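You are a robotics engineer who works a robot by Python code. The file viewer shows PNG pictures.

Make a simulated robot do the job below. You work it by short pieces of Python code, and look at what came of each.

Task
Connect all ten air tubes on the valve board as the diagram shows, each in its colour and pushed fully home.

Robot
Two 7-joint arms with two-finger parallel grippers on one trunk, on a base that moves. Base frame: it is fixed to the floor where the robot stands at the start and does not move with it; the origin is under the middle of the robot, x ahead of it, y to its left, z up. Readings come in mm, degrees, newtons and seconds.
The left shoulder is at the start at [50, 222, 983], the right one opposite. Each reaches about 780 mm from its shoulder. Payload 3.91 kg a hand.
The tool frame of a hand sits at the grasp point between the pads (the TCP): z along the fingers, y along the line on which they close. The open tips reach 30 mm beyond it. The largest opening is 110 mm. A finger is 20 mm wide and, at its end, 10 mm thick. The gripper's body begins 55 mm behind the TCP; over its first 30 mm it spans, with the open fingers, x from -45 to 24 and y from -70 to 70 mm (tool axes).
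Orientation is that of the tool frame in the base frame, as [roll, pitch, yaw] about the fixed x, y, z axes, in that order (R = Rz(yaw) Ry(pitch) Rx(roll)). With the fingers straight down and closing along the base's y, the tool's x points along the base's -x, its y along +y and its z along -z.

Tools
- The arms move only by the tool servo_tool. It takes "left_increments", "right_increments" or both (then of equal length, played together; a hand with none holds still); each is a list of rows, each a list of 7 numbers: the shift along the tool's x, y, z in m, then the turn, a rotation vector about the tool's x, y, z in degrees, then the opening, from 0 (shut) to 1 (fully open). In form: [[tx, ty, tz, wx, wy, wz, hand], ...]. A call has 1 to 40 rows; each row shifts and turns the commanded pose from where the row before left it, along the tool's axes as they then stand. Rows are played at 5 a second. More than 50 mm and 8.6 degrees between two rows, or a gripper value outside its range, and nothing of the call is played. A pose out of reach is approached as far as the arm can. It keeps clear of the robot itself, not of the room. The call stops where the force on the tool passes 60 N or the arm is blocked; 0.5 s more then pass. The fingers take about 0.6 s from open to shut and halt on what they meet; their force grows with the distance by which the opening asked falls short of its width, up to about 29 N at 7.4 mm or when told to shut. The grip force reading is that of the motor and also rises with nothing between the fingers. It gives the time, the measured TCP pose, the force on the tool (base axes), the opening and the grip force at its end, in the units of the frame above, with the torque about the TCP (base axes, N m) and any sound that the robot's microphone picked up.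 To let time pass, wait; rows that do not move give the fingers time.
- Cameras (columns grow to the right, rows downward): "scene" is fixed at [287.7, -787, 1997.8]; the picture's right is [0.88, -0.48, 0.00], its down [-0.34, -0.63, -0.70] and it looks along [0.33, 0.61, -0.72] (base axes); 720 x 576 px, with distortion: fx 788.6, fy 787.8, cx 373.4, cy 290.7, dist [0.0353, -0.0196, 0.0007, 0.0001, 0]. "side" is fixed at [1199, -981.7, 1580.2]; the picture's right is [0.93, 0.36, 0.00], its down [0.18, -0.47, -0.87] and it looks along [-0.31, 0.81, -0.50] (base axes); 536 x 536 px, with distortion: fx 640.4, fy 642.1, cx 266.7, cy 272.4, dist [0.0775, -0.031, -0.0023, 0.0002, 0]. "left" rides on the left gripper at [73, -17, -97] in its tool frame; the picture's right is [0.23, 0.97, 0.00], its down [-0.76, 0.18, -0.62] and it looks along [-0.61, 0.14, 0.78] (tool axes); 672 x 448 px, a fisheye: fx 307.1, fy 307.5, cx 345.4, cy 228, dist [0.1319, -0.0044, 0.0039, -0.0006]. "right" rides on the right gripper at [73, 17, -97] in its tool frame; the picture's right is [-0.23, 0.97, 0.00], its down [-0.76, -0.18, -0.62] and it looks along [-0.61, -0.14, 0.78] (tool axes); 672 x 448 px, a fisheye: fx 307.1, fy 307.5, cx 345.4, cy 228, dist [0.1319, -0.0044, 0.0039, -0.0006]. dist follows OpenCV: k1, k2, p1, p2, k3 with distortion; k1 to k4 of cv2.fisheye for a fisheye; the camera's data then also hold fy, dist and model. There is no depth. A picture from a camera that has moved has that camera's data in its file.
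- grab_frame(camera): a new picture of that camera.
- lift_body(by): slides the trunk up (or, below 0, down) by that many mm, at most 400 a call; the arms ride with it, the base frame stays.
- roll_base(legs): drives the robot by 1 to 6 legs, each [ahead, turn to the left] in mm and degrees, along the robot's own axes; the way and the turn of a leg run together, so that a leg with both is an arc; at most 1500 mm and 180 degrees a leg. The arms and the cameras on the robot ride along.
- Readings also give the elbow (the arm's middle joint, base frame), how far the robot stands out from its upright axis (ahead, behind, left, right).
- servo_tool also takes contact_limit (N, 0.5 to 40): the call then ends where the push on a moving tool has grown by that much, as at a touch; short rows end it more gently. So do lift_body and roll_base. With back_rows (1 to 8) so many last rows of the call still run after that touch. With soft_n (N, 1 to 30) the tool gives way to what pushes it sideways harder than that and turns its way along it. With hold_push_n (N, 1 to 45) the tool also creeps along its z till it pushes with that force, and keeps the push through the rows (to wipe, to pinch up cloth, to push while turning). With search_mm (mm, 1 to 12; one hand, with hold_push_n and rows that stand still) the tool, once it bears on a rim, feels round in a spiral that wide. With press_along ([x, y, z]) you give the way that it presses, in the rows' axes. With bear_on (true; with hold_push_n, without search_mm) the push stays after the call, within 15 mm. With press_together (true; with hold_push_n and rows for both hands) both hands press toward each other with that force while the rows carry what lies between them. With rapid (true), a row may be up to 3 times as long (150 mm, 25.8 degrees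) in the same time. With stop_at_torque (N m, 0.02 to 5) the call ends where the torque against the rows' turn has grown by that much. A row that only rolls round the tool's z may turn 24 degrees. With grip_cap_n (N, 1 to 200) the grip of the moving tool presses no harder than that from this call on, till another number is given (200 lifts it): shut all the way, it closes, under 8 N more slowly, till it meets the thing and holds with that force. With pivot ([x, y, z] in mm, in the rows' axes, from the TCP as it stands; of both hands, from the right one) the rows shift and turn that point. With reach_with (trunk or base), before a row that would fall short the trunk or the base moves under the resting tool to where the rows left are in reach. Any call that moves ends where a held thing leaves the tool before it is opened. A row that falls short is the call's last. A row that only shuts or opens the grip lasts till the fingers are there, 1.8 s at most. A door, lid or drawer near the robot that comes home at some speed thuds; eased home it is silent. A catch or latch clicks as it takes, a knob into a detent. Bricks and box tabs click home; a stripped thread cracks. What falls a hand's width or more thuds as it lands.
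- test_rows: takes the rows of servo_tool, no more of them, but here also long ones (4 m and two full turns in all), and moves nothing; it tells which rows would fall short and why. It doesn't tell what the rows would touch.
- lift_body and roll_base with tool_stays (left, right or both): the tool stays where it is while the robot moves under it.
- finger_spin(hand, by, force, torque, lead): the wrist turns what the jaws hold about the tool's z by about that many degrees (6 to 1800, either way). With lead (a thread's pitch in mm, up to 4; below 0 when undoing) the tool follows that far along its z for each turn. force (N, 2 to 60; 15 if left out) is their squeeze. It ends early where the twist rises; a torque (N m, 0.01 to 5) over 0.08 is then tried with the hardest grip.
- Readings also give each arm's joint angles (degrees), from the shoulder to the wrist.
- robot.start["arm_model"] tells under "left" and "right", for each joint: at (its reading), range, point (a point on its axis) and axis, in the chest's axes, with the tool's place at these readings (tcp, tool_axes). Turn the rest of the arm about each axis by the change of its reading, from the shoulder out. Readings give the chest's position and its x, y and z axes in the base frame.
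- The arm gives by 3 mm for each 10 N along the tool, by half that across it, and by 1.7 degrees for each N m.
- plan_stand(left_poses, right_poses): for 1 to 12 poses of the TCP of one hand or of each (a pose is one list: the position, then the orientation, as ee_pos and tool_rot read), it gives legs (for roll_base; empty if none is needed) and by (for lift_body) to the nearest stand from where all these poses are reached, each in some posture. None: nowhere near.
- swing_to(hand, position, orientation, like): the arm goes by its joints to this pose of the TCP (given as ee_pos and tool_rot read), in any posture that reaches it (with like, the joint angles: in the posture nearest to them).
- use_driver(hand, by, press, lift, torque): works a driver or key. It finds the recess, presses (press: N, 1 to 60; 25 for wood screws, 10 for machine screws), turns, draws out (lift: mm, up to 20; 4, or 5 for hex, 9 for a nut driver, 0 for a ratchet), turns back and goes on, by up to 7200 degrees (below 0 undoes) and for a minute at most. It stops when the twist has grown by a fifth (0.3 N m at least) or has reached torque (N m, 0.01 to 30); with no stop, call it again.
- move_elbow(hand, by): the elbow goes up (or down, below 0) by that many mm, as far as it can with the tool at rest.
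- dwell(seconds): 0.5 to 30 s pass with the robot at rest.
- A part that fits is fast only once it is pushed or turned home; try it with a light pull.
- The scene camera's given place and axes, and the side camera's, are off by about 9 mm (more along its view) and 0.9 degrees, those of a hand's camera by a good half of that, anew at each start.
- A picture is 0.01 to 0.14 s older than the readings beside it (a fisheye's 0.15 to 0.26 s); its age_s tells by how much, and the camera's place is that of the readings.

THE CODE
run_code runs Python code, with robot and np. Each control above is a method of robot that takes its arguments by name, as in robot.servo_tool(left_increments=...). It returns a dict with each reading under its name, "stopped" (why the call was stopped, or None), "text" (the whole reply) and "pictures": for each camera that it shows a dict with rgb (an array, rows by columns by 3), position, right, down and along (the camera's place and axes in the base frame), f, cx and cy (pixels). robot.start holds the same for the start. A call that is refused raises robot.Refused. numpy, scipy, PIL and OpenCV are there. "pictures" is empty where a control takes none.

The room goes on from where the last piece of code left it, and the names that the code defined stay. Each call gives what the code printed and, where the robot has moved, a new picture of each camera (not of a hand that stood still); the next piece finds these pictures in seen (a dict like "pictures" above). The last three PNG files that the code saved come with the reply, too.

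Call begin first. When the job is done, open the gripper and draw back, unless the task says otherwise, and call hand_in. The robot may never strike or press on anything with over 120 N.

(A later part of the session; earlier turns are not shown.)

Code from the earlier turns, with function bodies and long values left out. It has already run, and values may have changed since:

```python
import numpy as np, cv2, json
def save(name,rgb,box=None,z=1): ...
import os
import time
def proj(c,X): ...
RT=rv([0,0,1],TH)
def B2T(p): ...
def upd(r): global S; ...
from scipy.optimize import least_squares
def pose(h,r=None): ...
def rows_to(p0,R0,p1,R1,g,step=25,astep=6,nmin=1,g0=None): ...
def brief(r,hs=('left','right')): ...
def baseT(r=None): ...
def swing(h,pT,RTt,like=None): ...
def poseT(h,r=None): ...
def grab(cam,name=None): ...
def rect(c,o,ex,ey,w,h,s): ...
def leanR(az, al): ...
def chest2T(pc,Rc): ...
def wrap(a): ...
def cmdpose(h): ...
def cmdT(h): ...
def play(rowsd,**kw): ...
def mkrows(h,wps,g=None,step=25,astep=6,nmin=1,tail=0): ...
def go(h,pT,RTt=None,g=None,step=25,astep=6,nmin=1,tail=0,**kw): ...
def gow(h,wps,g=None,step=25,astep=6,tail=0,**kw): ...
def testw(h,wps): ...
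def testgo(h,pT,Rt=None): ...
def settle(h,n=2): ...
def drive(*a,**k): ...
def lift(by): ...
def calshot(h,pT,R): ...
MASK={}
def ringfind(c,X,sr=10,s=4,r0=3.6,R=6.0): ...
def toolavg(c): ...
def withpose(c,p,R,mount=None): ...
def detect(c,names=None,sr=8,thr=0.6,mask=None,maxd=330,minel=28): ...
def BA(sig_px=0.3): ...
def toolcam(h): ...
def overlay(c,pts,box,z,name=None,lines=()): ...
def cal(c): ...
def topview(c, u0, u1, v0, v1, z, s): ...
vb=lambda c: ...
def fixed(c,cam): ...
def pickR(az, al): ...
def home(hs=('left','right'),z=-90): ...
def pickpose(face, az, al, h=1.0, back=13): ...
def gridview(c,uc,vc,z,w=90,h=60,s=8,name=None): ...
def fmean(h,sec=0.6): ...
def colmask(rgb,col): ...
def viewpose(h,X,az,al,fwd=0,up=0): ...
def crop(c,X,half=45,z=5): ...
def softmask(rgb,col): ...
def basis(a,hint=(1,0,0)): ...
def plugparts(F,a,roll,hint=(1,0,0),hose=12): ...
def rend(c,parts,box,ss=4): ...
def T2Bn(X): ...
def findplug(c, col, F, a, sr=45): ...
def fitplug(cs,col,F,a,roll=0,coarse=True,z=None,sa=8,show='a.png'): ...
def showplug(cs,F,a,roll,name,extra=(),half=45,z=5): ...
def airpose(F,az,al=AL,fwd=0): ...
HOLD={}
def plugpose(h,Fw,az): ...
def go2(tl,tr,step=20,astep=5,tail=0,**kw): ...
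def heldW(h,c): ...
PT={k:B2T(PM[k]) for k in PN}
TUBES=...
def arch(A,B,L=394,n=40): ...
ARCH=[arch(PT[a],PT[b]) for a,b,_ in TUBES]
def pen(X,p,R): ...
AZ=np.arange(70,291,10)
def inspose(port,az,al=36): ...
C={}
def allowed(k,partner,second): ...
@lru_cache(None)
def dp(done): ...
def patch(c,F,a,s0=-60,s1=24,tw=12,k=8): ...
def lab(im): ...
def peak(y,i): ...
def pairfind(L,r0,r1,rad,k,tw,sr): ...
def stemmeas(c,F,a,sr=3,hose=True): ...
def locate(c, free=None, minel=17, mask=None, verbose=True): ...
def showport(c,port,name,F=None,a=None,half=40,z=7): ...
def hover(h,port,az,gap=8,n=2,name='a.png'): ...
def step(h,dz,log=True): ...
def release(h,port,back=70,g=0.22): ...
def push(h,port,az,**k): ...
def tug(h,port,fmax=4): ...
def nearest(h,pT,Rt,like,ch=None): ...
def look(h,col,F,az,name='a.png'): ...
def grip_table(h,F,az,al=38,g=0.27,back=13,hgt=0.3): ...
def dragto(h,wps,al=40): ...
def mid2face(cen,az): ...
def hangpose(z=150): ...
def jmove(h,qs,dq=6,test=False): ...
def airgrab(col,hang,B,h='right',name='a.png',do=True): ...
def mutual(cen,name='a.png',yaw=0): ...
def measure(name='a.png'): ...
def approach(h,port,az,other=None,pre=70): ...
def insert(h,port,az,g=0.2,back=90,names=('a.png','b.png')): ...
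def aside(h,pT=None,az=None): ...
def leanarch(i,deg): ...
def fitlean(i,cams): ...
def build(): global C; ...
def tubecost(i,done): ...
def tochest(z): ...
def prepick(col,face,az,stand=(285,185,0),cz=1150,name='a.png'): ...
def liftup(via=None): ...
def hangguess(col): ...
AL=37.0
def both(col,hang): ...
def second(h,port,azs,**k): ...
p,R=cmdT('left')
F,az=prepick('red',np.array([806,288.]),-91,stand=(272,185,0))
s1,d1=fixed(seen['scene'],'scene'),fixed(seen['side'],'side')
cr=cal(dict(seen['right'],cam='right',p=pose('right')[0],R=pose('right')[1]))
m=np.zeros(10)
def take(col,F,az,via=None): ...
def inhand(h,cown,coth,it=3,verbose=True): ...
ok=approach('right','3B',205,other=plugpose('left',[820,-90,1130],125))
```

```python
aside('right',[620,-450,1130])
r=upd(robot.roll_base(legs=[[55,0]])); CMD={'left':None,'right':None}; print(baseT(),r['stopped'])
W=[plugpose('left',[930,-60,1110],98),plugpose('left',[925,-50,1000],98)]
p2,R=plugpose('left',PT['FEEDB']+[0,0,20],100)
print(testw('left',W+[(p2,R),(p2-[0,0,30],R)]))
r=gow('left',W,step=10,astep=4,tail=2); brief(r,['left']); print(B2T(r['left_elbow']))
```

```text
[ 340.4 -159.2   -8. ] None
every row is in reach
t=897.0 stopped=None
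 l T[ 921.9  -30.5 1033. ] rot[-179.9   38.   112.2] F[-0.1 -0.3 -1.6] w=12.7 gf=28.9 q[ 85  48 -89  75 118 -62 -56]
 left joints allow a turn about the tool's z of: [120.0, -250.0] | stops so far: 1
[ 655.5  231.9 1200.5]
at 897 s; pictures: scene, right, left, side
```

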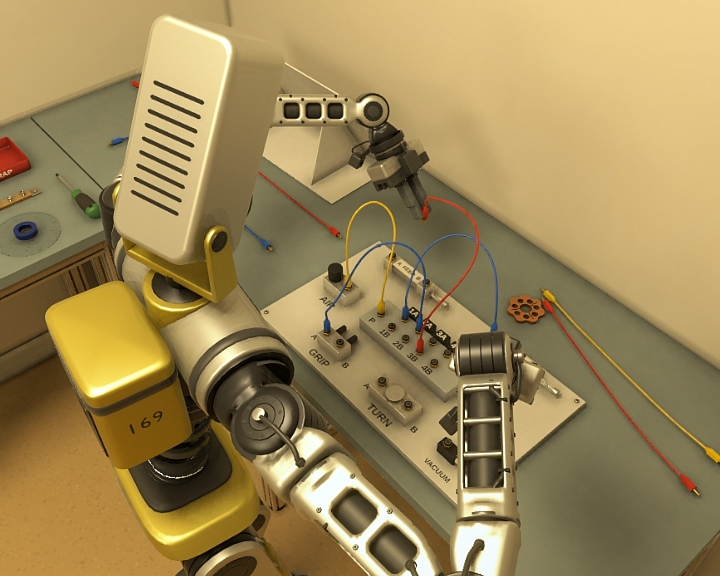

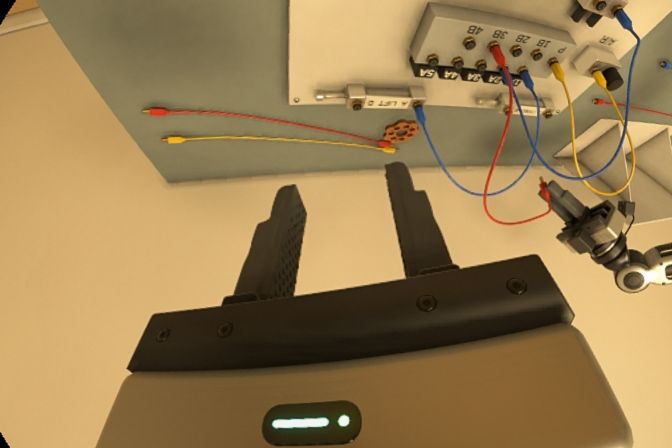

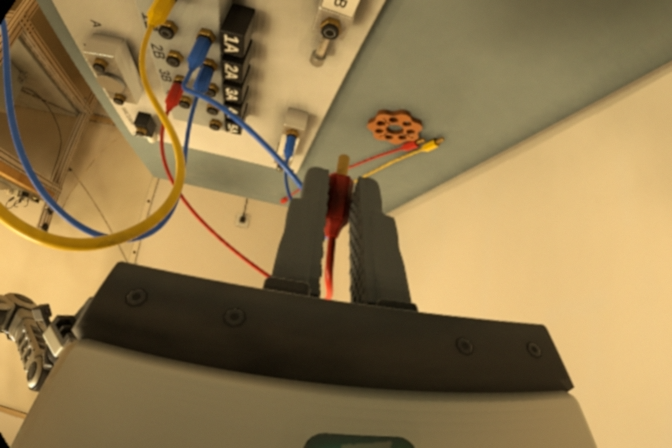

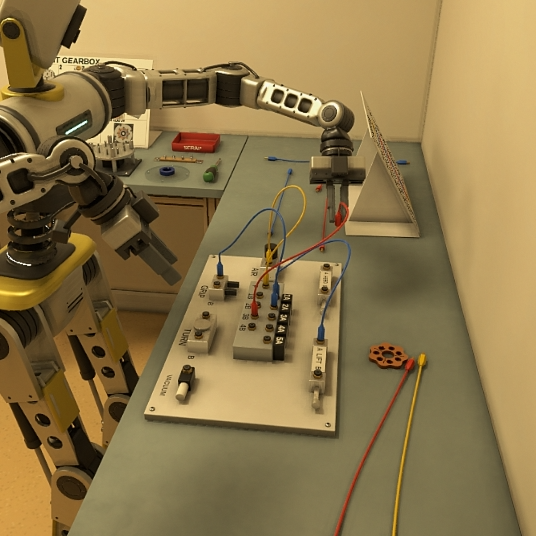

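```python
ok=approach('left','FEEDB',100,pre=50)
if ok: print(insert('left','FEEDB',100))
```

```text
locate [0.0, 0.0, 0.0, 0.0, 0.0, 0.0] {}
 err [-0.31, 1.16, -0.54] axis [0.0, 0.0, -1.0] stem t 0.07 ds 0.26 w 4.8
 locate [0.0, 0.0, 0.0, 0.0, 0.0, 0.0] {}
 err [0.56, -0.56, -0.83] axis [0.0, 0.001, -1.0] stem t 0.03 ds 0.29 w 4.8
 push FEEDB 13.4:-0 12.3:-0 10.3:1 8.2:3 7.9:4 7.6:3 5.8:5 5.4:5 4.3:8 4.7:10 4.4:11 0.1:9*snap 0.4:11 0.4:13 0.4:16 | F [-1.   1.1 16. ] e [-0.9  0.5  0.4] w 12.7
 tug [ 2.4 -1.8 -5.3] face-port [-0.8  0.3  0.4]
t=926.5 stopped=None
 l T[893.1  -9.5 981.8] rot[179.8  38.1 113.7] F[-0.3  0.3 -0.1] w=21.4 gf=0.1 q[ 78  55 -90  83 116 -55 -56]
 left joints allow a turn about the tool's z of: [120.0, -250.0] | stops so far: 1
True
at 927 s; pictures: scene, left, side, a.png
```

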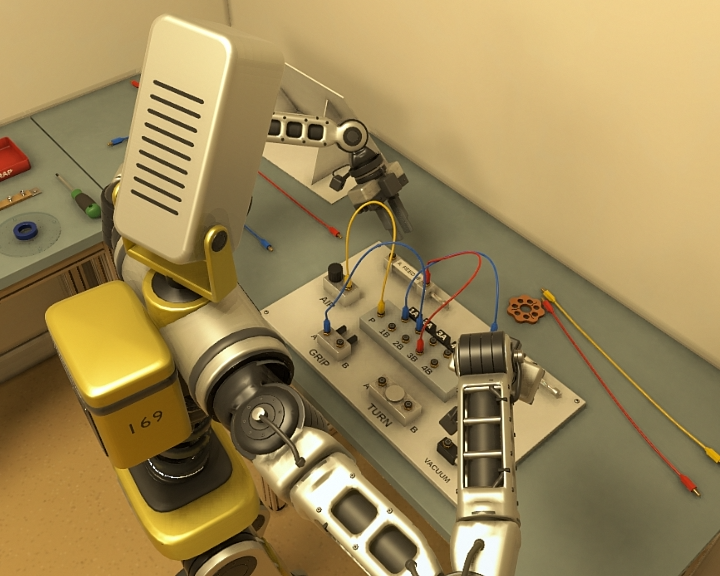

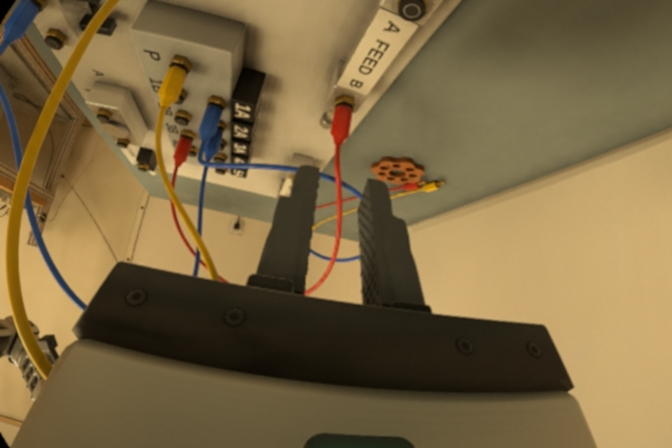

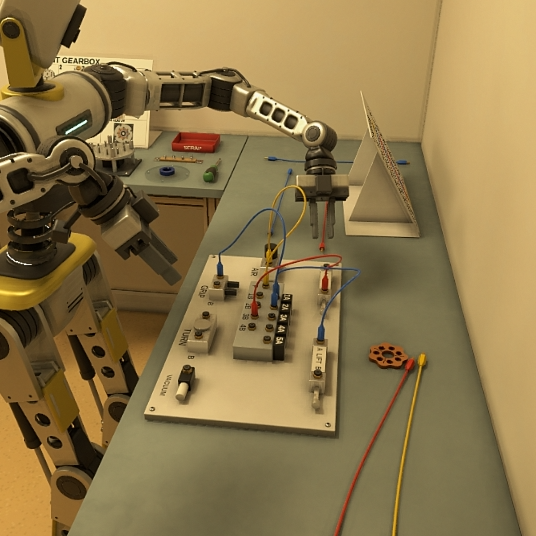

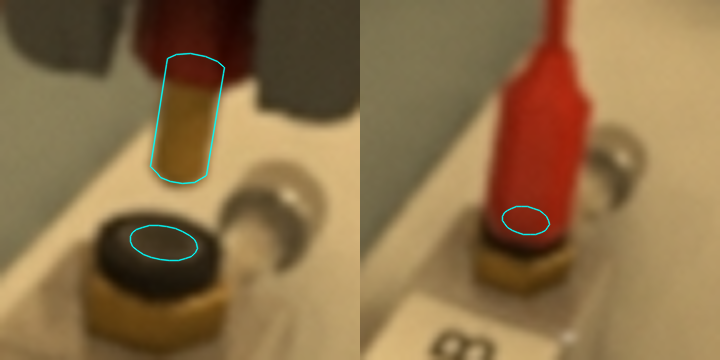

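```python
p,R=cmdT('left'); r=gow('left',[(p+[10,20,60],R),(p+[0,30,190],R),(np.array([740,120,1190.]),leanR(150,30))],step=15,g=0.6)
SV=[]
def survey(h,poses):
    for pT,R in poses:
        if 'every' not in testgo(h,pT,R): print('skip',pT); continue
        r=go(h,pT,R,g=1.0,tail=3); SV.append(cal(grab(h)))
survey('right',[([700,-330,1090],leanR(215,10)),([840,-400,1060],leanR(270,15))])
SV+= [fixed(robot.grab_frame(camera=k)['pictures'][k],k) for k in('scene','side')]
from scipy.ndimage import map_coordinates
from scipy.interpolate import BSpline
def hosemask(c,col):
    f=c['rgb'].astype(np.float32)+6; R_,G_,B_=f[...,0],f[...,1],f[...,2]
    if col=='red': m=(R_-G_)/(R_+G_)>0.33
    elif col=='blue': m=(B_-R_)/(B_+R_)>-0.08
    else: m=((G_-B_)/(G_+B_)>0.5)&((R_-G_)/(R_+G_)<0.22)&(G_>90)
    return m
def fitarch(i,cams):
    a,b,col=TUBES[i]; A=PT[a]+[0,0,31]; B=PT[b]+[0,0,31]
    DT=[cv2.distanceTransform((~hosemask(c,col)).astype(np.uint8),cv2.DIST_L2,5) for c in cams]
    nC=10; t=np.r_[0,0,0,np.linspace(0,1,nC-2),1,1,1]; M=BSpline.design_matrix(np.linspace(0.0125,0.9875,40),t,3).toarray()
    def curve(x): return M@np.vstack([A,A+[0,0,14],x.reshape(-1,3),B+[0,0,14],B])
    def res(x,cap):
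        X=curve(x); out=[]
        for c,D in zip(cams,DT):
            uv=proj(c,T2Bn(X)); ok=(uv[:,0]>1)&(uv[:,1]>1)&(uv[:,0]<D.shape[1]-2)&(uv[:,1]<D.shape[0]-2)
            d=map_coordinates(D,[uv[:,1],uv[:,0]],order=1,mode='nearest')
            if c['cam'] in MASK: ok&=MASK[c['cam']][np.clip(uv[:,1].astype(int),0,447),np.clip(uv[:,0].astype(int),0,671)]==0
            out.append(np.where(ok,cap*np.tanh(d/cap),1.0))
        sg=np.linalg.norm(np.diff(X,axis=0),axis=1); out.append((sg-394/40)*0.8); out.append(np.diff(X,2,axis=0).ravel()*0.8)
        return np.concatenate(out)
    best=None
    for deg in(-60,-30,0,30,60):
        X0=leanarch(i,deg); x=np.linalg.lstsq(M,X0,rcond=None)[0][2:-2].ravel()
        for cap in(20,5): so=least_squares(res,x,args=(cap,),max_nfev=25,diff_step=1e-3); x=so.x
        if best is None or so.cost<best.cost: best=so
    return curve(best.x),best.cost
def maparches(idx,cams):
    for i in idx: ARCH[i],cost=fitarch(i,cams); print(TUBES[i],round(cost),ARCH[i][[5,12,20,27,34]].round().astype(int).tolist())
    ims=[overlay(c,[],(0,0,672,300) if c['cam'] in MASK else((280,170,560,450) if c['cam']=='scene' else(180,160,400,380)),1 if c['cam'] in MASK else 1.5,lines=[proj(c,T2Bn(ARCH[i])) for i in idx]) for c in cams]
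    H=max(m.shape[0] for m in ims); save('a.png',np.hstack([np.pad(m,((0,H-m.shape[0]),(0,0),(0,0))) for m in ims[-3:]]))
t0=time.time(); maparches([0,1,3,6],SV); print(time.time()-t0)
build(); m=np.zeros(10); m[[0,1,3,6]]=1
for k in('3A','FEEDA','1B','LIFTB','2B','4A'): print(k,{int(z):round(C[k,z]@m) for z in AZ if C[k,z]@m<70})
```

```text
('P', 'AIR', 'yellow') 594 [[781, -108, 891], [785, -71, 878], [780, -104, 893], [786, -86, 888], [778, -35, 876]]
('1A', 'LIFTA', 'blue') 270 [[840, -110, 927], [918, -103, 930], [974, -155, 957], [954, -214, 970], [918, -256, 945]]
('2A', 'GRIPA', 'blue') 288 [[816, -165, 961], [823, -137, 1024], [778, -79, 1036], [731, -66, 988], [693, -63, 940]]
('3B', 'FEEDB', 'red') 244 [[784, -216, 955], [837, -231, 1004], [901, -208, 1033], [895, -155, 997], [912, -109, 948]]
9.065040826797485
3A {250: 68, 260: 23, 270: 13, 280: 18, 290: 21}
FEEDA {70: 0, 80: 0, 90: 0, 100: 0, 110: 0, 120: 0, 130: 0, 140: 0, 150: 0, 160: 0, 170: 0, 180: 0, 190: 0, 200: 25, 210: 48, 220: 28, 230: 41, 240: 68, 250: 42, 260: 43, 270: 66, 280: 52, 290: 37}
1B {80: 51, 90: 42, 100: 63, 140: 38, 150: 26, 160: 30, 170: 28, 180: 17, 190: 7, 200: 0, 210: 0, 220: 4, 230: 14, 240: 19, 250: 16, 260: 19, 270: 38, 280: 69}
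LIFTB {70: 38, 80: 63, 100: 38, 110: 26, 120: 19, 130: 16, 140: 2, 150: 0, 160: 0, 170: 0, 180: 0, 190: 0, 200: 0, 210: 0, 220: 0, 230: 0, 240: 0, 250: 0, 260: 0, 270: 0, 280: 0, 290: 0}
2B {90: 62, 100: 62, 110: 52, 120: 51, 130: 37, 140: 17, 150: 4, 160: 0, 170: 0, 180: 0, 190: 0, 200: 0, 210: 31, 260: 58, 270: 42}
4A {100: 68, 110: 55, 120: 40, 130: 33, 140: 22, 150: 16, 160: 11, 170: 5, 180: 2, 190: 0, 200: 0, 210: 0, 220: 0, 230: 0, 240: 0, 250: 0, 260: 0, 270: 0, 280: 0, 290: 0}
at 937 s; pictures: scene, right, left, side, a.png
```

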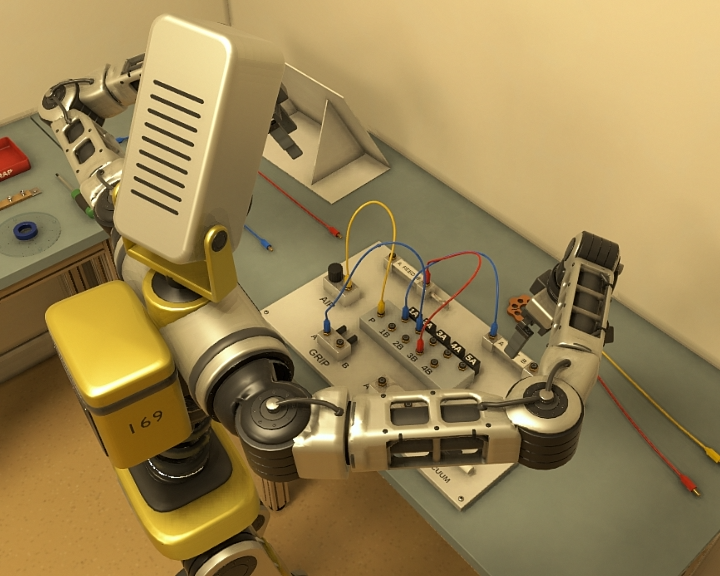

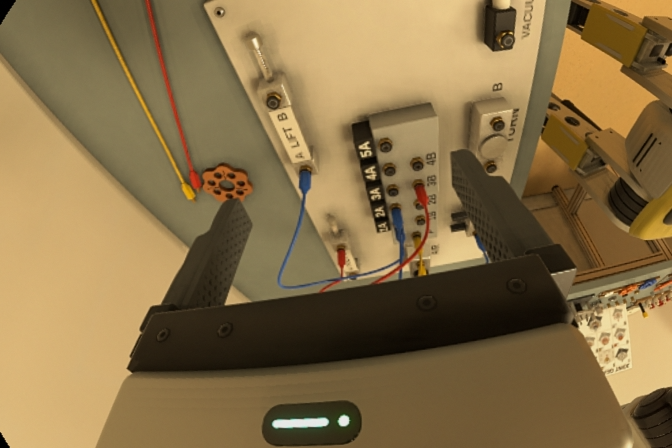

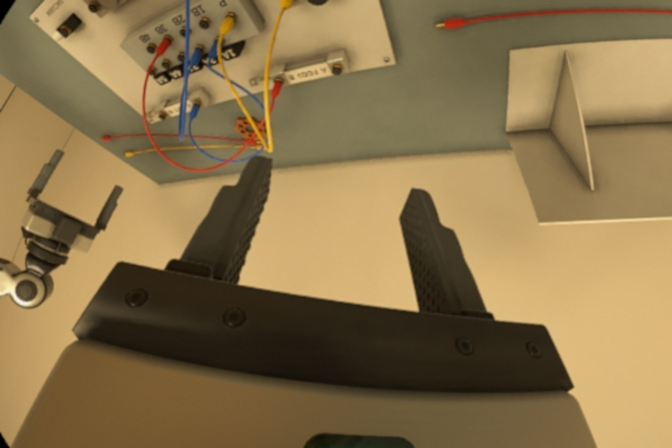

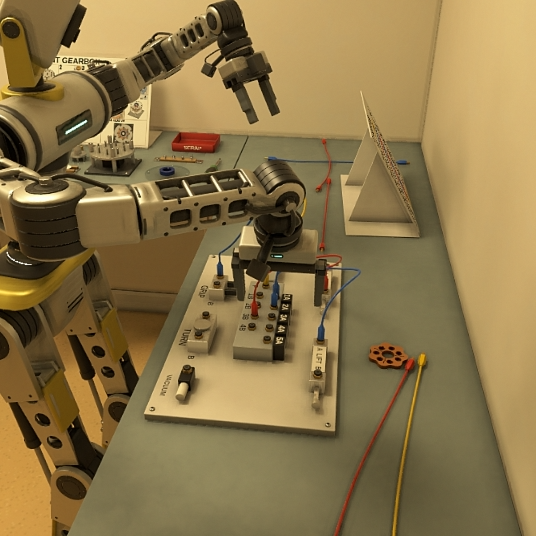

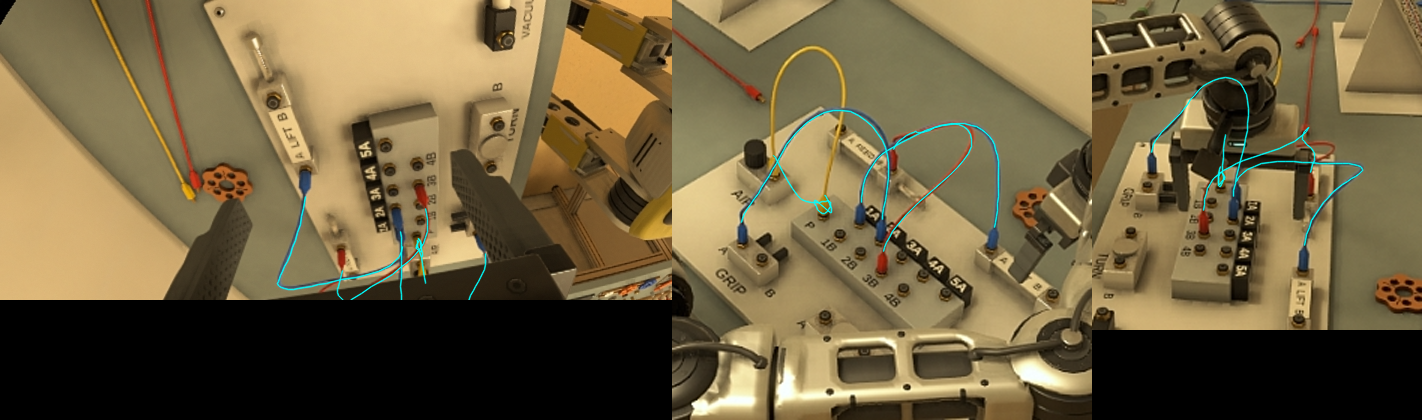

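```python
ARCH[0]=leanarch(0,14)
p,R=cmdT('right'); r=go('right',[760,-420,1150],leanR(220,25),g=0.45)
r=home(z=-30); r=upd(robot.roll_base(legs=[[-70,0]])); CMD={'left':None,'right':None}
F,az=prepick('blue',np.array([753,232.]),-89,stand=(272,185,0),name='c.png')
if F is not None and np.linalg.norm(F[:2]-[753,232])<15: print(take('blue',F,az))
```

```text
drive [[0.0, 98.0], [335.0, 0.0], [0.0, -90.0]] -> [261.  190.7   4.7] None
t=961.7 stopped=None
 l T[754.  263.8 890. ] rot[179.6 -52.  -74.4] F[-0.   0.3 -0.7] w=49.6 gf=0.0 q[ 69  34 -84  79 122 -52 111]
 left joints allow a turn about the tool's z of: [290.0, -80.0] | stops so far: 1
 face [752.5 236.9 826. ] az -92.0 cost 38
 touch z 818.5 F 3.5; w 12.7 gf 29.1 [-0.4  0.3  2.5]
t=982.7 stopped=None
 l T[ 658.   304.3 1357.1] rot[179.7  20.1 178.6] F[-0.7 -0.2 -0.7] w=12.7 gf=28.9 q[136  28 -88  89 117 -99  46]
 left joints allow a turn about the tool's z of: [220.0, -150.0] | stops so far: 1
 guess [739.3 283.7 984.3] seen [736.4 309.3 984.3] score 0.78
 hanging [736.3 310.4 968.9] [-0.026, 0.016, -1.0] cost 82 vs guess [-0.1  1.1 -3.4]
 in tool [ 5.9  0.1 34.5] cost 145
 w 12.4 28.6
t=1012.9 stopped=None
 l T[ 675.9  334.7 1157.3] rot[179.9  37.8 156.8] F[-0.5  0.8 -0.3] w=12.6 gf=29.1 q[112  55 -95 126  87 -60  34]
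 r T[ 697.   171.9 1156. ] rot[ 179.8   33.4 -119.1] F[-0.8  0.1  0.4] w=12.4 gf=29.0 q[ 123   39 -107  119   93  -55   40]
 left joints allow a turn about the tool's z of: [200.0, -140.0] | stops so far: 1
left F [5.9, 0.16, 37.58] [[0.0, 4.81, -0.06], [0.04, 4.9, 0.34]]
right F [6.19, 0.48, 35.26] [[0.01, 5.1, 0.13], [0.11, 4.39, -0.93]]
True
at 1014 s; pictures: scene, right, left, side, c.png, b.png, a.png
```

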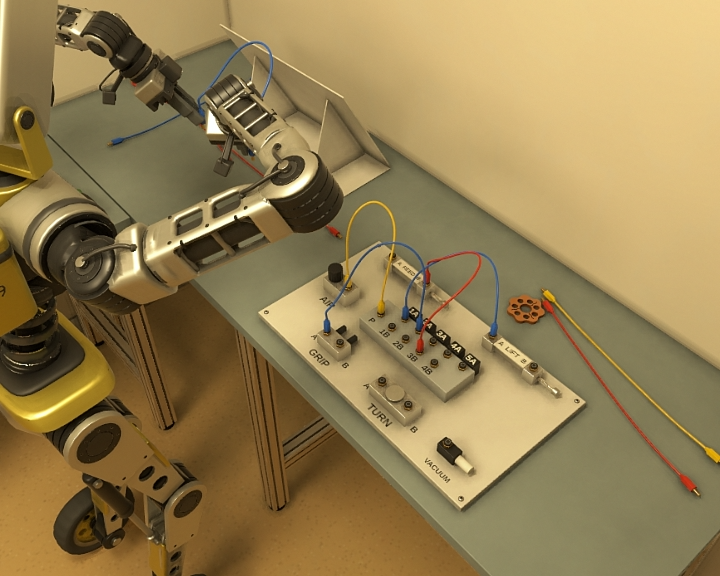

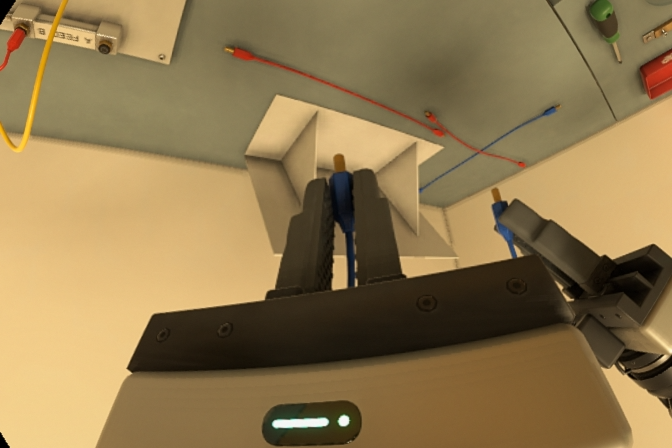

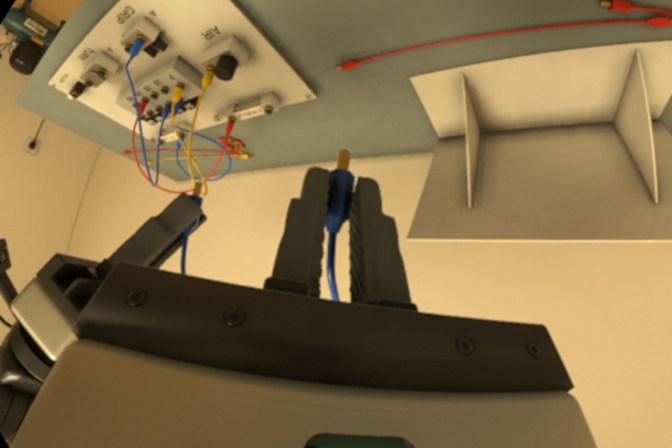

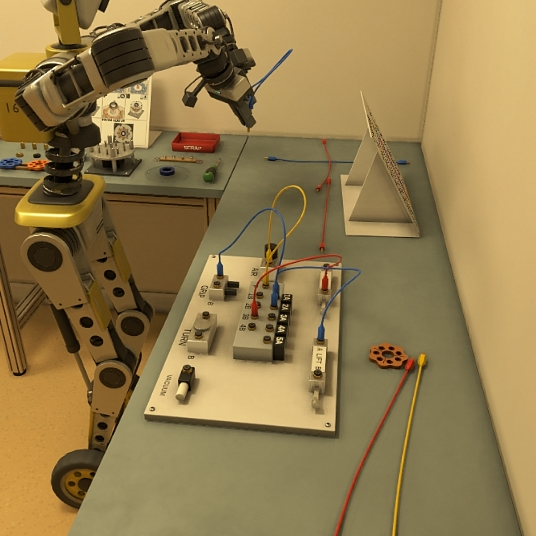

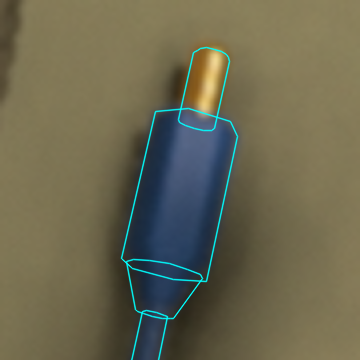

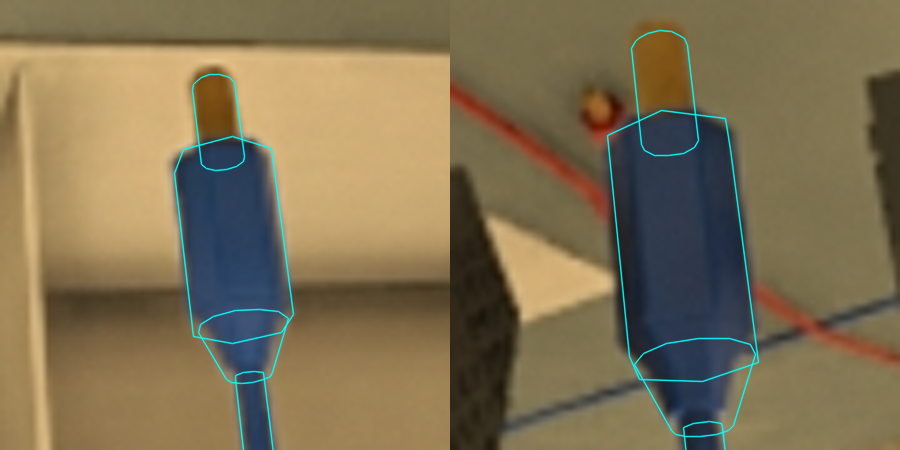

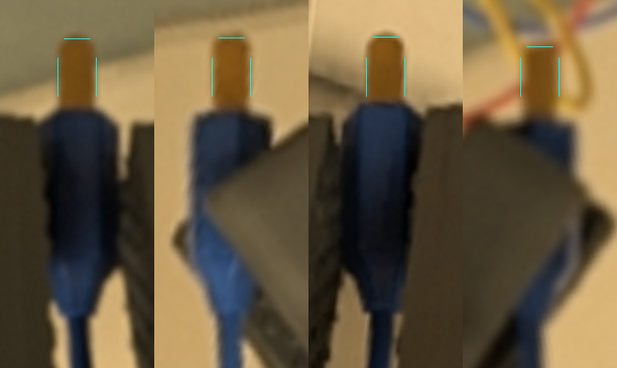

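```python
r=drive(300,-165,-3)
r=go2(plugpose('left',[830,-130,1140],125),plugpose('right',[803,-300,1060],268),step=18); brief(r)
ok=approach('right','3A',268)
if ok: print(insert('right','3A',268,g=0.18))
```

```text
drive [[0.0, -88.0], [358.0, 0.0], [0.0, 81.0]] -> [ 303.2 -172.1   -2.6] None
t=1026.1 stopped=None
 l T[ 817.5 -115.1 1172.8] rot[-179.9   38.   139.5] F[ 0.8 -0.2 -0.1] w=12.6 gf=29.0 q[107  42 -92 100  99 -59   8]
 r T[ 802.1 -317.  1091.8] rot[-179.9   36.4  -78.2] F[-0.4 -0.3 -0.3] w=12.4 gf=28.9 q[ 97  43 -96  86 124 -66 -55]
 left joints allow a turn about the tool's z of: [180.0, -200.0] | right joints allow a turn about the tool's z of: [250.0, -120.0] | stops so far: 1
 locate [0.35, -0.8, -0.51, -0.05, -0.05, -0.01] {'4B': 0.2, '3A': 0.2, '4A': 0.1, '5A': 0.1, 'TURNA': 0.0}
 err [-0.81, 1.15, 0.04] axis [0.001, -0.003, -1.0] stem t 0.30 ds 2.91 w 5.5
 locate [0.76, -0.17, 0.42, -0.02, 0.01, -0.02] {'4B': 0.2, '3A': 0.0, '4A': 0.1, '5A': 0.2, 'TURNA': 0.1}
 err [-0.03, 0.33, -0.05] axis [0.001, -0.002, -1.0] stem t 0.36 ds 0.97 w 5.5
 push 3A 11.2:0 10.5:1 9.6:3 8.1:4 5.8:3 5.9:5 4.9:6 4.8:8 4.3:10 3.1:11 1.5:10 -1.3:10*snap -1.3:12 -1.5:16 | F [-3.8 -0.5 15.7] e [-1.2 -0.6 -1.5] w 12.4
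 tug [ 0.3  0.8 -4.9] face-port [-1.2 -0.4 -1.5]
t=1056.9 stopped=None
 r T[ 805.1 -277.   985.7] rot[-180.    36.4  -78.3] F[0.2 1.2 0.2] w=19.7 gf=0.1 q[ 84  37 -98  83 117 -55 -57]
 right joints allow a turn about the tool's z of: [250.0, -120.0] | stops so far: 1
True
at 1057 s; pictures: scene, right, left, side, a.png
```

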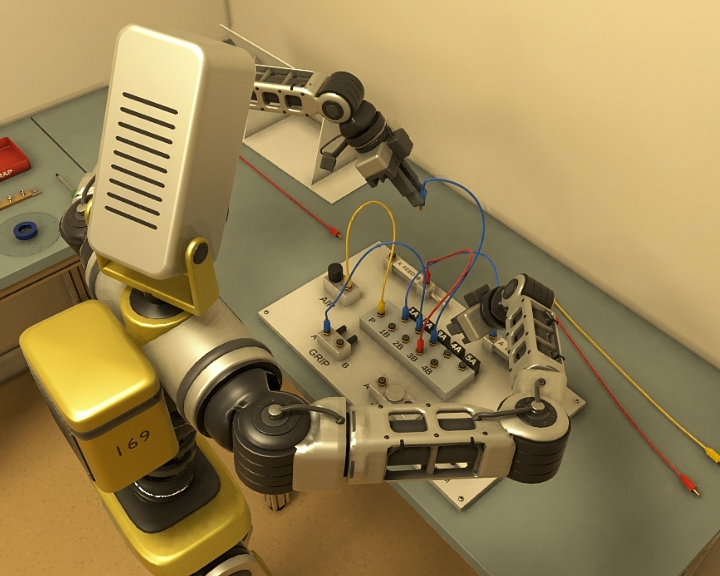

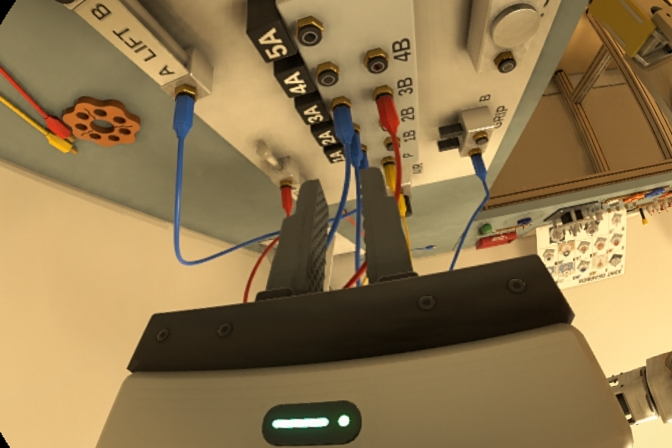

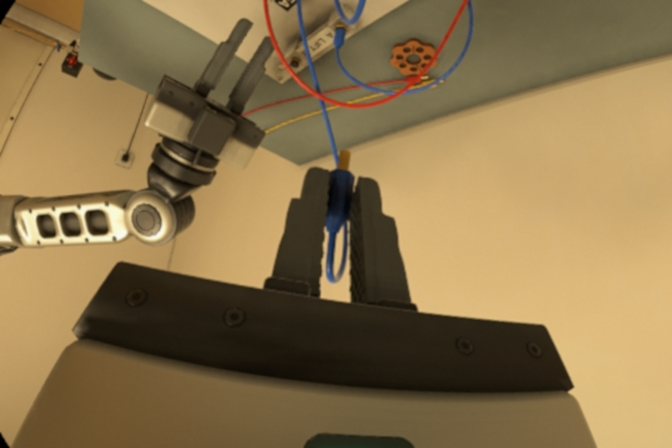

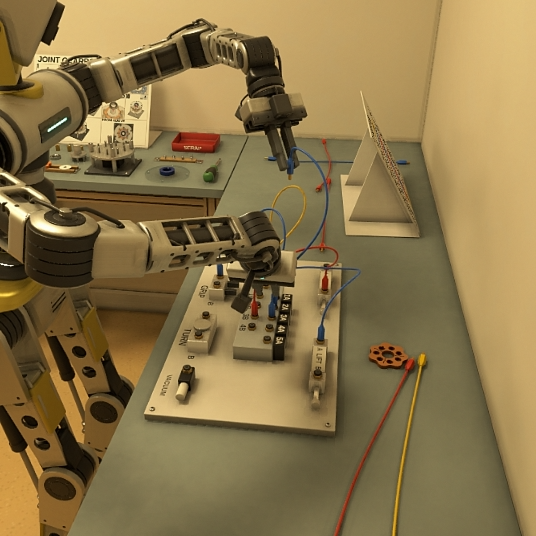

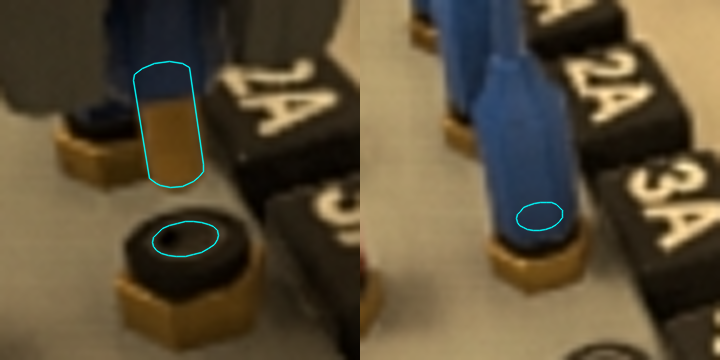

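```python
aside('right',[660,-470,1130])
W=[plugpose('left',[900,-60,1110],115),plugpose('left',[915,5,1020],115)]
print(testw('left',W))
r=gow('left',W,step=10,astep=4,tail=2); brief(r,['left'])
ok=approach('left','FEEDA',118,pre=20)
if ok: print(insert('left','FEEDA',118))
```

```text
every row is in reach
t=1065.7 stopped=None
 l T[ 906.2   23.  1053.1] rot[179.8  37.9 129.1] F[ 0.4  0.2 -0.1] w=12.6 gf=29.5 q[ 85  47 -86  71 112 -60 -45]
 left joints allow a turn about the tool's z of: [130.0, -240.0] | stops so far: 1
 locate [0.57, 0.2, 0.23, 0.01, -0.01, 0.01] {'FEEDA': 0.0}
 err [0.39, -0.48, 0.08] axis [-0.002, 0.002, -1.0] stem t 0.06 ds 0.09 w 4.9
 locate [0.08, -0.42, 0.77, -0.01, -0.01, -0.0] {'FEEDA': 0.0}
 err [0.15, -0.61, -0.3] axis [-0.0, 0.002, -1.0] stem t 0.09 ds 0.19 w 4.9
 push FEEDA 12.4:-0 12.5:2 12.1:6 8.5:3 6.2:3 6.4:4 8.3:5 4.4:7 4.1:9 4.1:11 -0.1:9*snap 0.5:9 0.5:12 0.4:14 0.4:16 | F [-4.7  2.6 16.3] e [0.1 0.3 0.4] w 12.6
 tug [-0.9  1.  -4. ] face-port [0.2 0.2 0.6]
t=1094.5 stopped=None
 l T[870.9  79.5 983.6] rot[-180.    37.8  131.9] F[0.2 0.4 0.3] w=21.4 gf=0.1 q[ 76  57 -85  78 112 -54 -49]
 left joints allow a turn about the tool's z of: [120.0, -240.0] | stops so far: 1
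True
at 1095 s; pictures: scene, right, left, side, a.png
```

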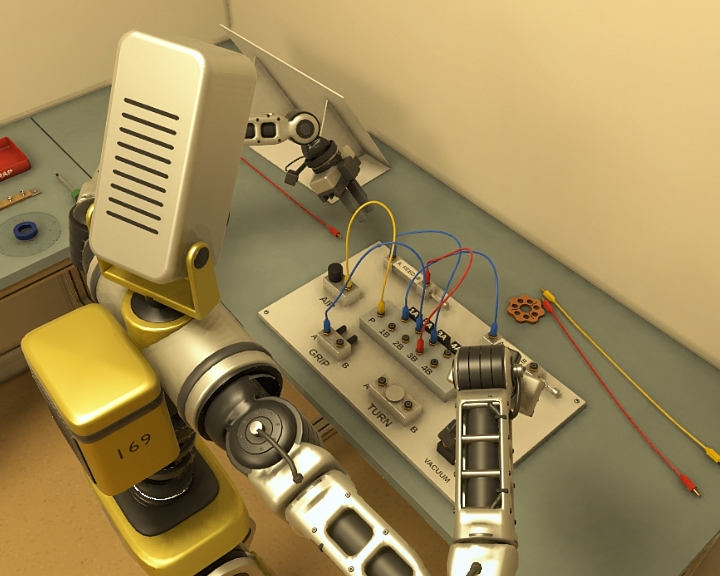

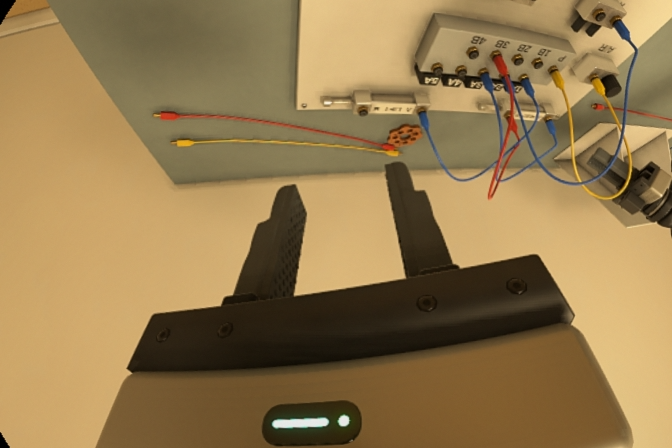

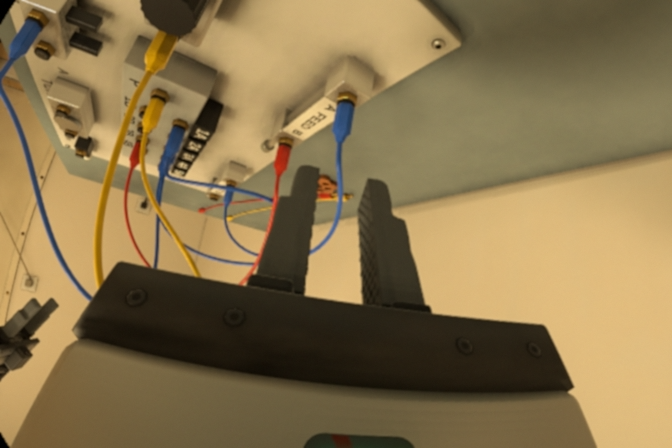

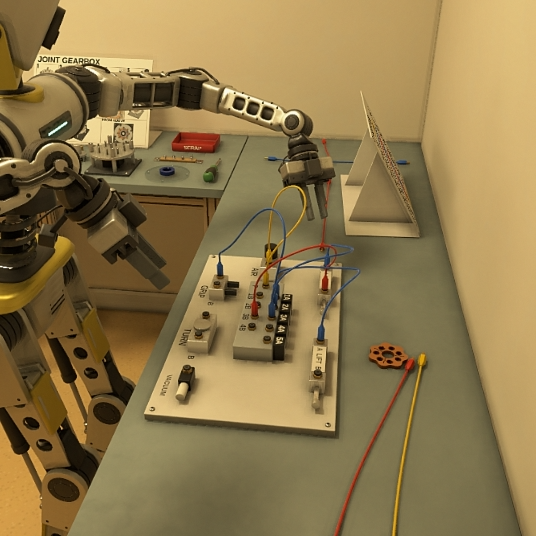

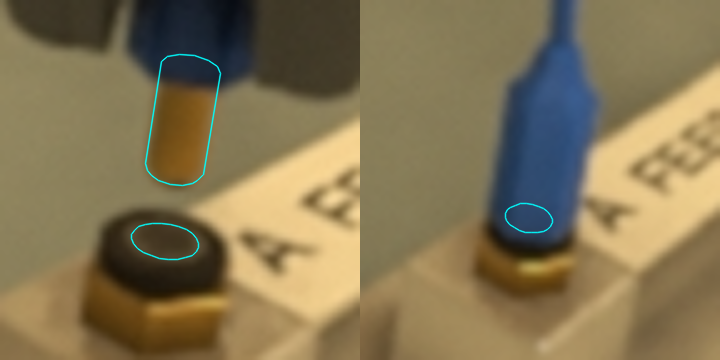

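```python
p,R=cmdT('left'); r=gow('left',[(p+[-10,30,120],R),(np.array([740,130,1190.]),leanR(150,30))],step=18,g=0.45)
def liftup(via=None,hd=None):
    p,R=cmdT('left'); az=np.degrees(np.arctan2(R[1,2],R[0,2])); d=np.array([np.cos(np.radians(az)),np.sin(np.radians(az)),0])
    W=[(p+[0,0,30],R),(np.r_[(p-d*70)[:2],1080] if via is None else np.array(via,float),R)]
    r=gow('left',W,step=18)
    if r['short'] or r['stopped']: brief(r); return False
    tochest(1220)
    pT,Rt=chest2T([410,200,110],pickR(-90,45)); r=go('left',pT,Rt,step=15)
    if r['short'] or r['stopped']: brief(r); return False
    if hd is not None: drive(*baseT()[:2],hd)
    W=[chest2T([410,130,130],leanR(-150,0)),chest2T([405,85,135],leanR(160,20))]
    r=gow('left',W,step=15,astep=4,tail=2); brief(r,['left'])
    upd(robot.dwell(seconds=9)); return not(r['short'] or r['stopped'])
def take(col,F,az,via=None,hd=None):
    ok=grip_table('left',F,az,38,back=14)
    if ok: ok=liftup(via,hd)
    if ok: ok=both(col,hangguess(col))
    return ok
r=home(z=-30); r=upd(robot.roll_base(legs=[[-30,0]])); CMD={'left':None,'right':None}
F,az=prepick('red',np.array([887,173.]),-84,stand=(275,170,-25),name='c.png')
```

```text
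drive [[0.0, 93.0], [339.0, 0.0], [0.0, -115.0]] -> [268.4 176.5 -24.5] None
t=1122.0 stopped=None
 l T[883.6 203.4 890.1] rot[179.8 -52.  -69.6] F[-0.1 -0.4  0.7] w=49.6 gf=0.0 q[ 62  61 -77  78 129 -44 111]
 left joints allow a turn about the tool's z of: [290.0, -80.0] | stops so far: 1
 face [889.5 170.4 826. ] az -89.6 cost 44
at 1122 s; pictures: scene, right, left, side, c.png
```

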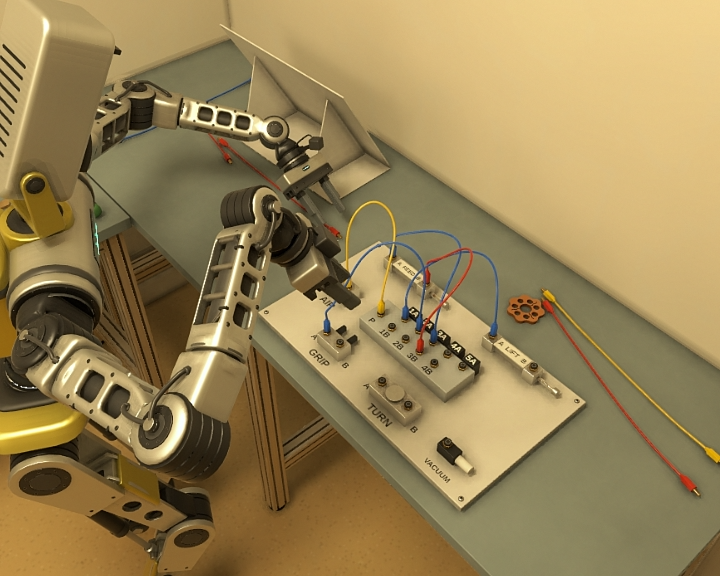

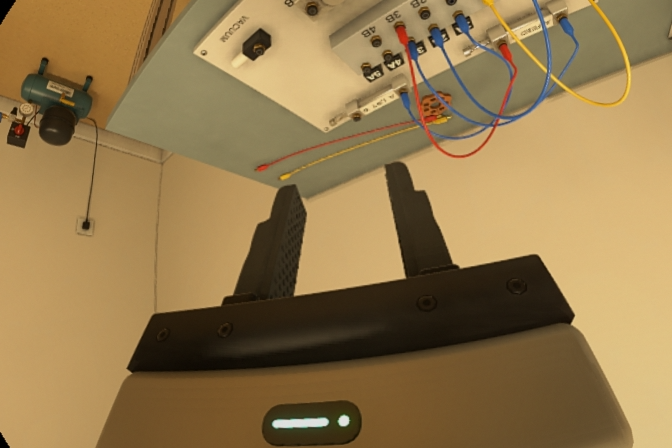

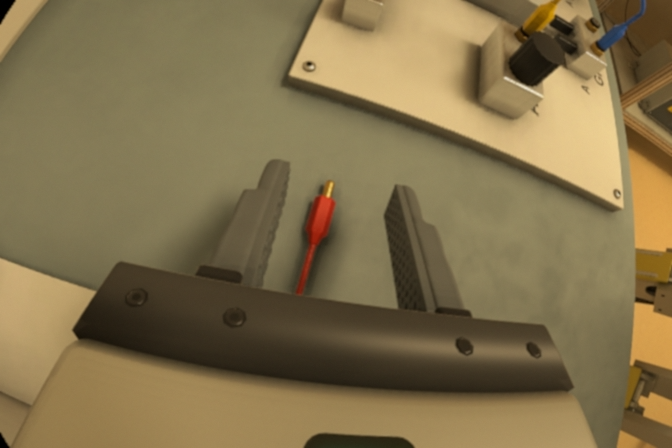

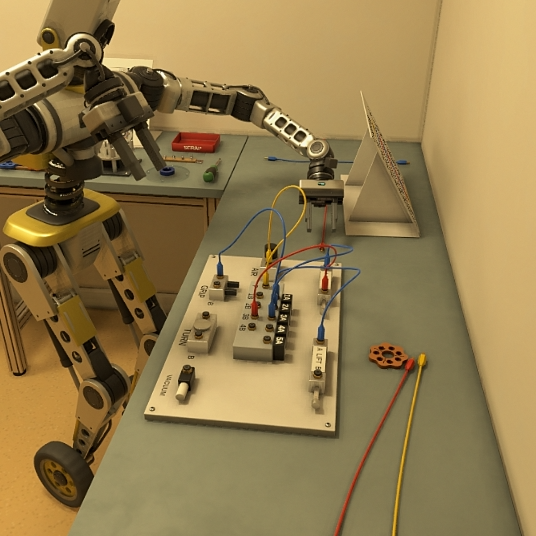

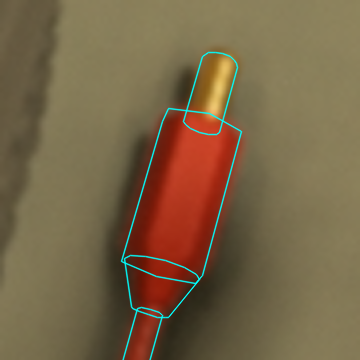

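```python
cen=F[:2]-12*np.array([np.cos(np.radians(az)),np.sin(np.radians(az))])
print(take('red',mid2face(cen,-84),-84,via=[800,270,1080],hd=3))
os.remove('b.png')
```

```text
touch z 818.5 F 4.8; w 12.6 gf 29.0 [-0.3  0.6  3.3]
drive [[0.0, 27.0]] -> [274.7 175.3   2.2] None
t=1145.5 stopped=None
 l T[ 674.9  271.8 1354.7] rot[179.7  20.  176.1] F[0.2 0.8 0.4] w=12.6 gf=29.4 q[138  28 -90  89 118 -97  45]
 left joints allow a turn about the tool's z of: [220.0, -150.0] | stops so far: 1
 guess [753.4 247.8 982. ] seen [744.  240.1 982. ] score 0.66
 hanging [744.3 241.4 968. ] [-0.024, 0.002, -1.0] cost 128 vs guess [ 0.3  1.3 -2. ]
 in tool [ 7.5 -1.2 34.8] cost 168
 w 11.0 29.3
t=1175.6 stopped=None
 l T[ 695.2  304.3 1157.7] rot[179.6  37.9 154.3] F[-0.1 -0.4 -0.7] w=12.6 gf=28.9 q[113  55 -96 125  88 -60  33]
 r T[ 704.8  141.5 1159. ] rot[ 179.9   34.3 -121.9] F[-0.2  0.1 -0.3] w=11.0 gf=29.1 q[ 118   39 -101  119   90  -59   41]
 left joints allow a turn about the tool's z of: [200.0, -140.0] | stops so far: 1
left F [3.13, 0.14, 35.34] [[-0.01, 4.76, 0.01], [-0.02, 4.85, -0.19]]
right F [9.14, 0.09, 33.21] [[-0.0, 5.17, 0.05], [0.05, 4.08, -0.43]]
True
at 1177 s; pictures: scene, right, left, side, a.png
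```

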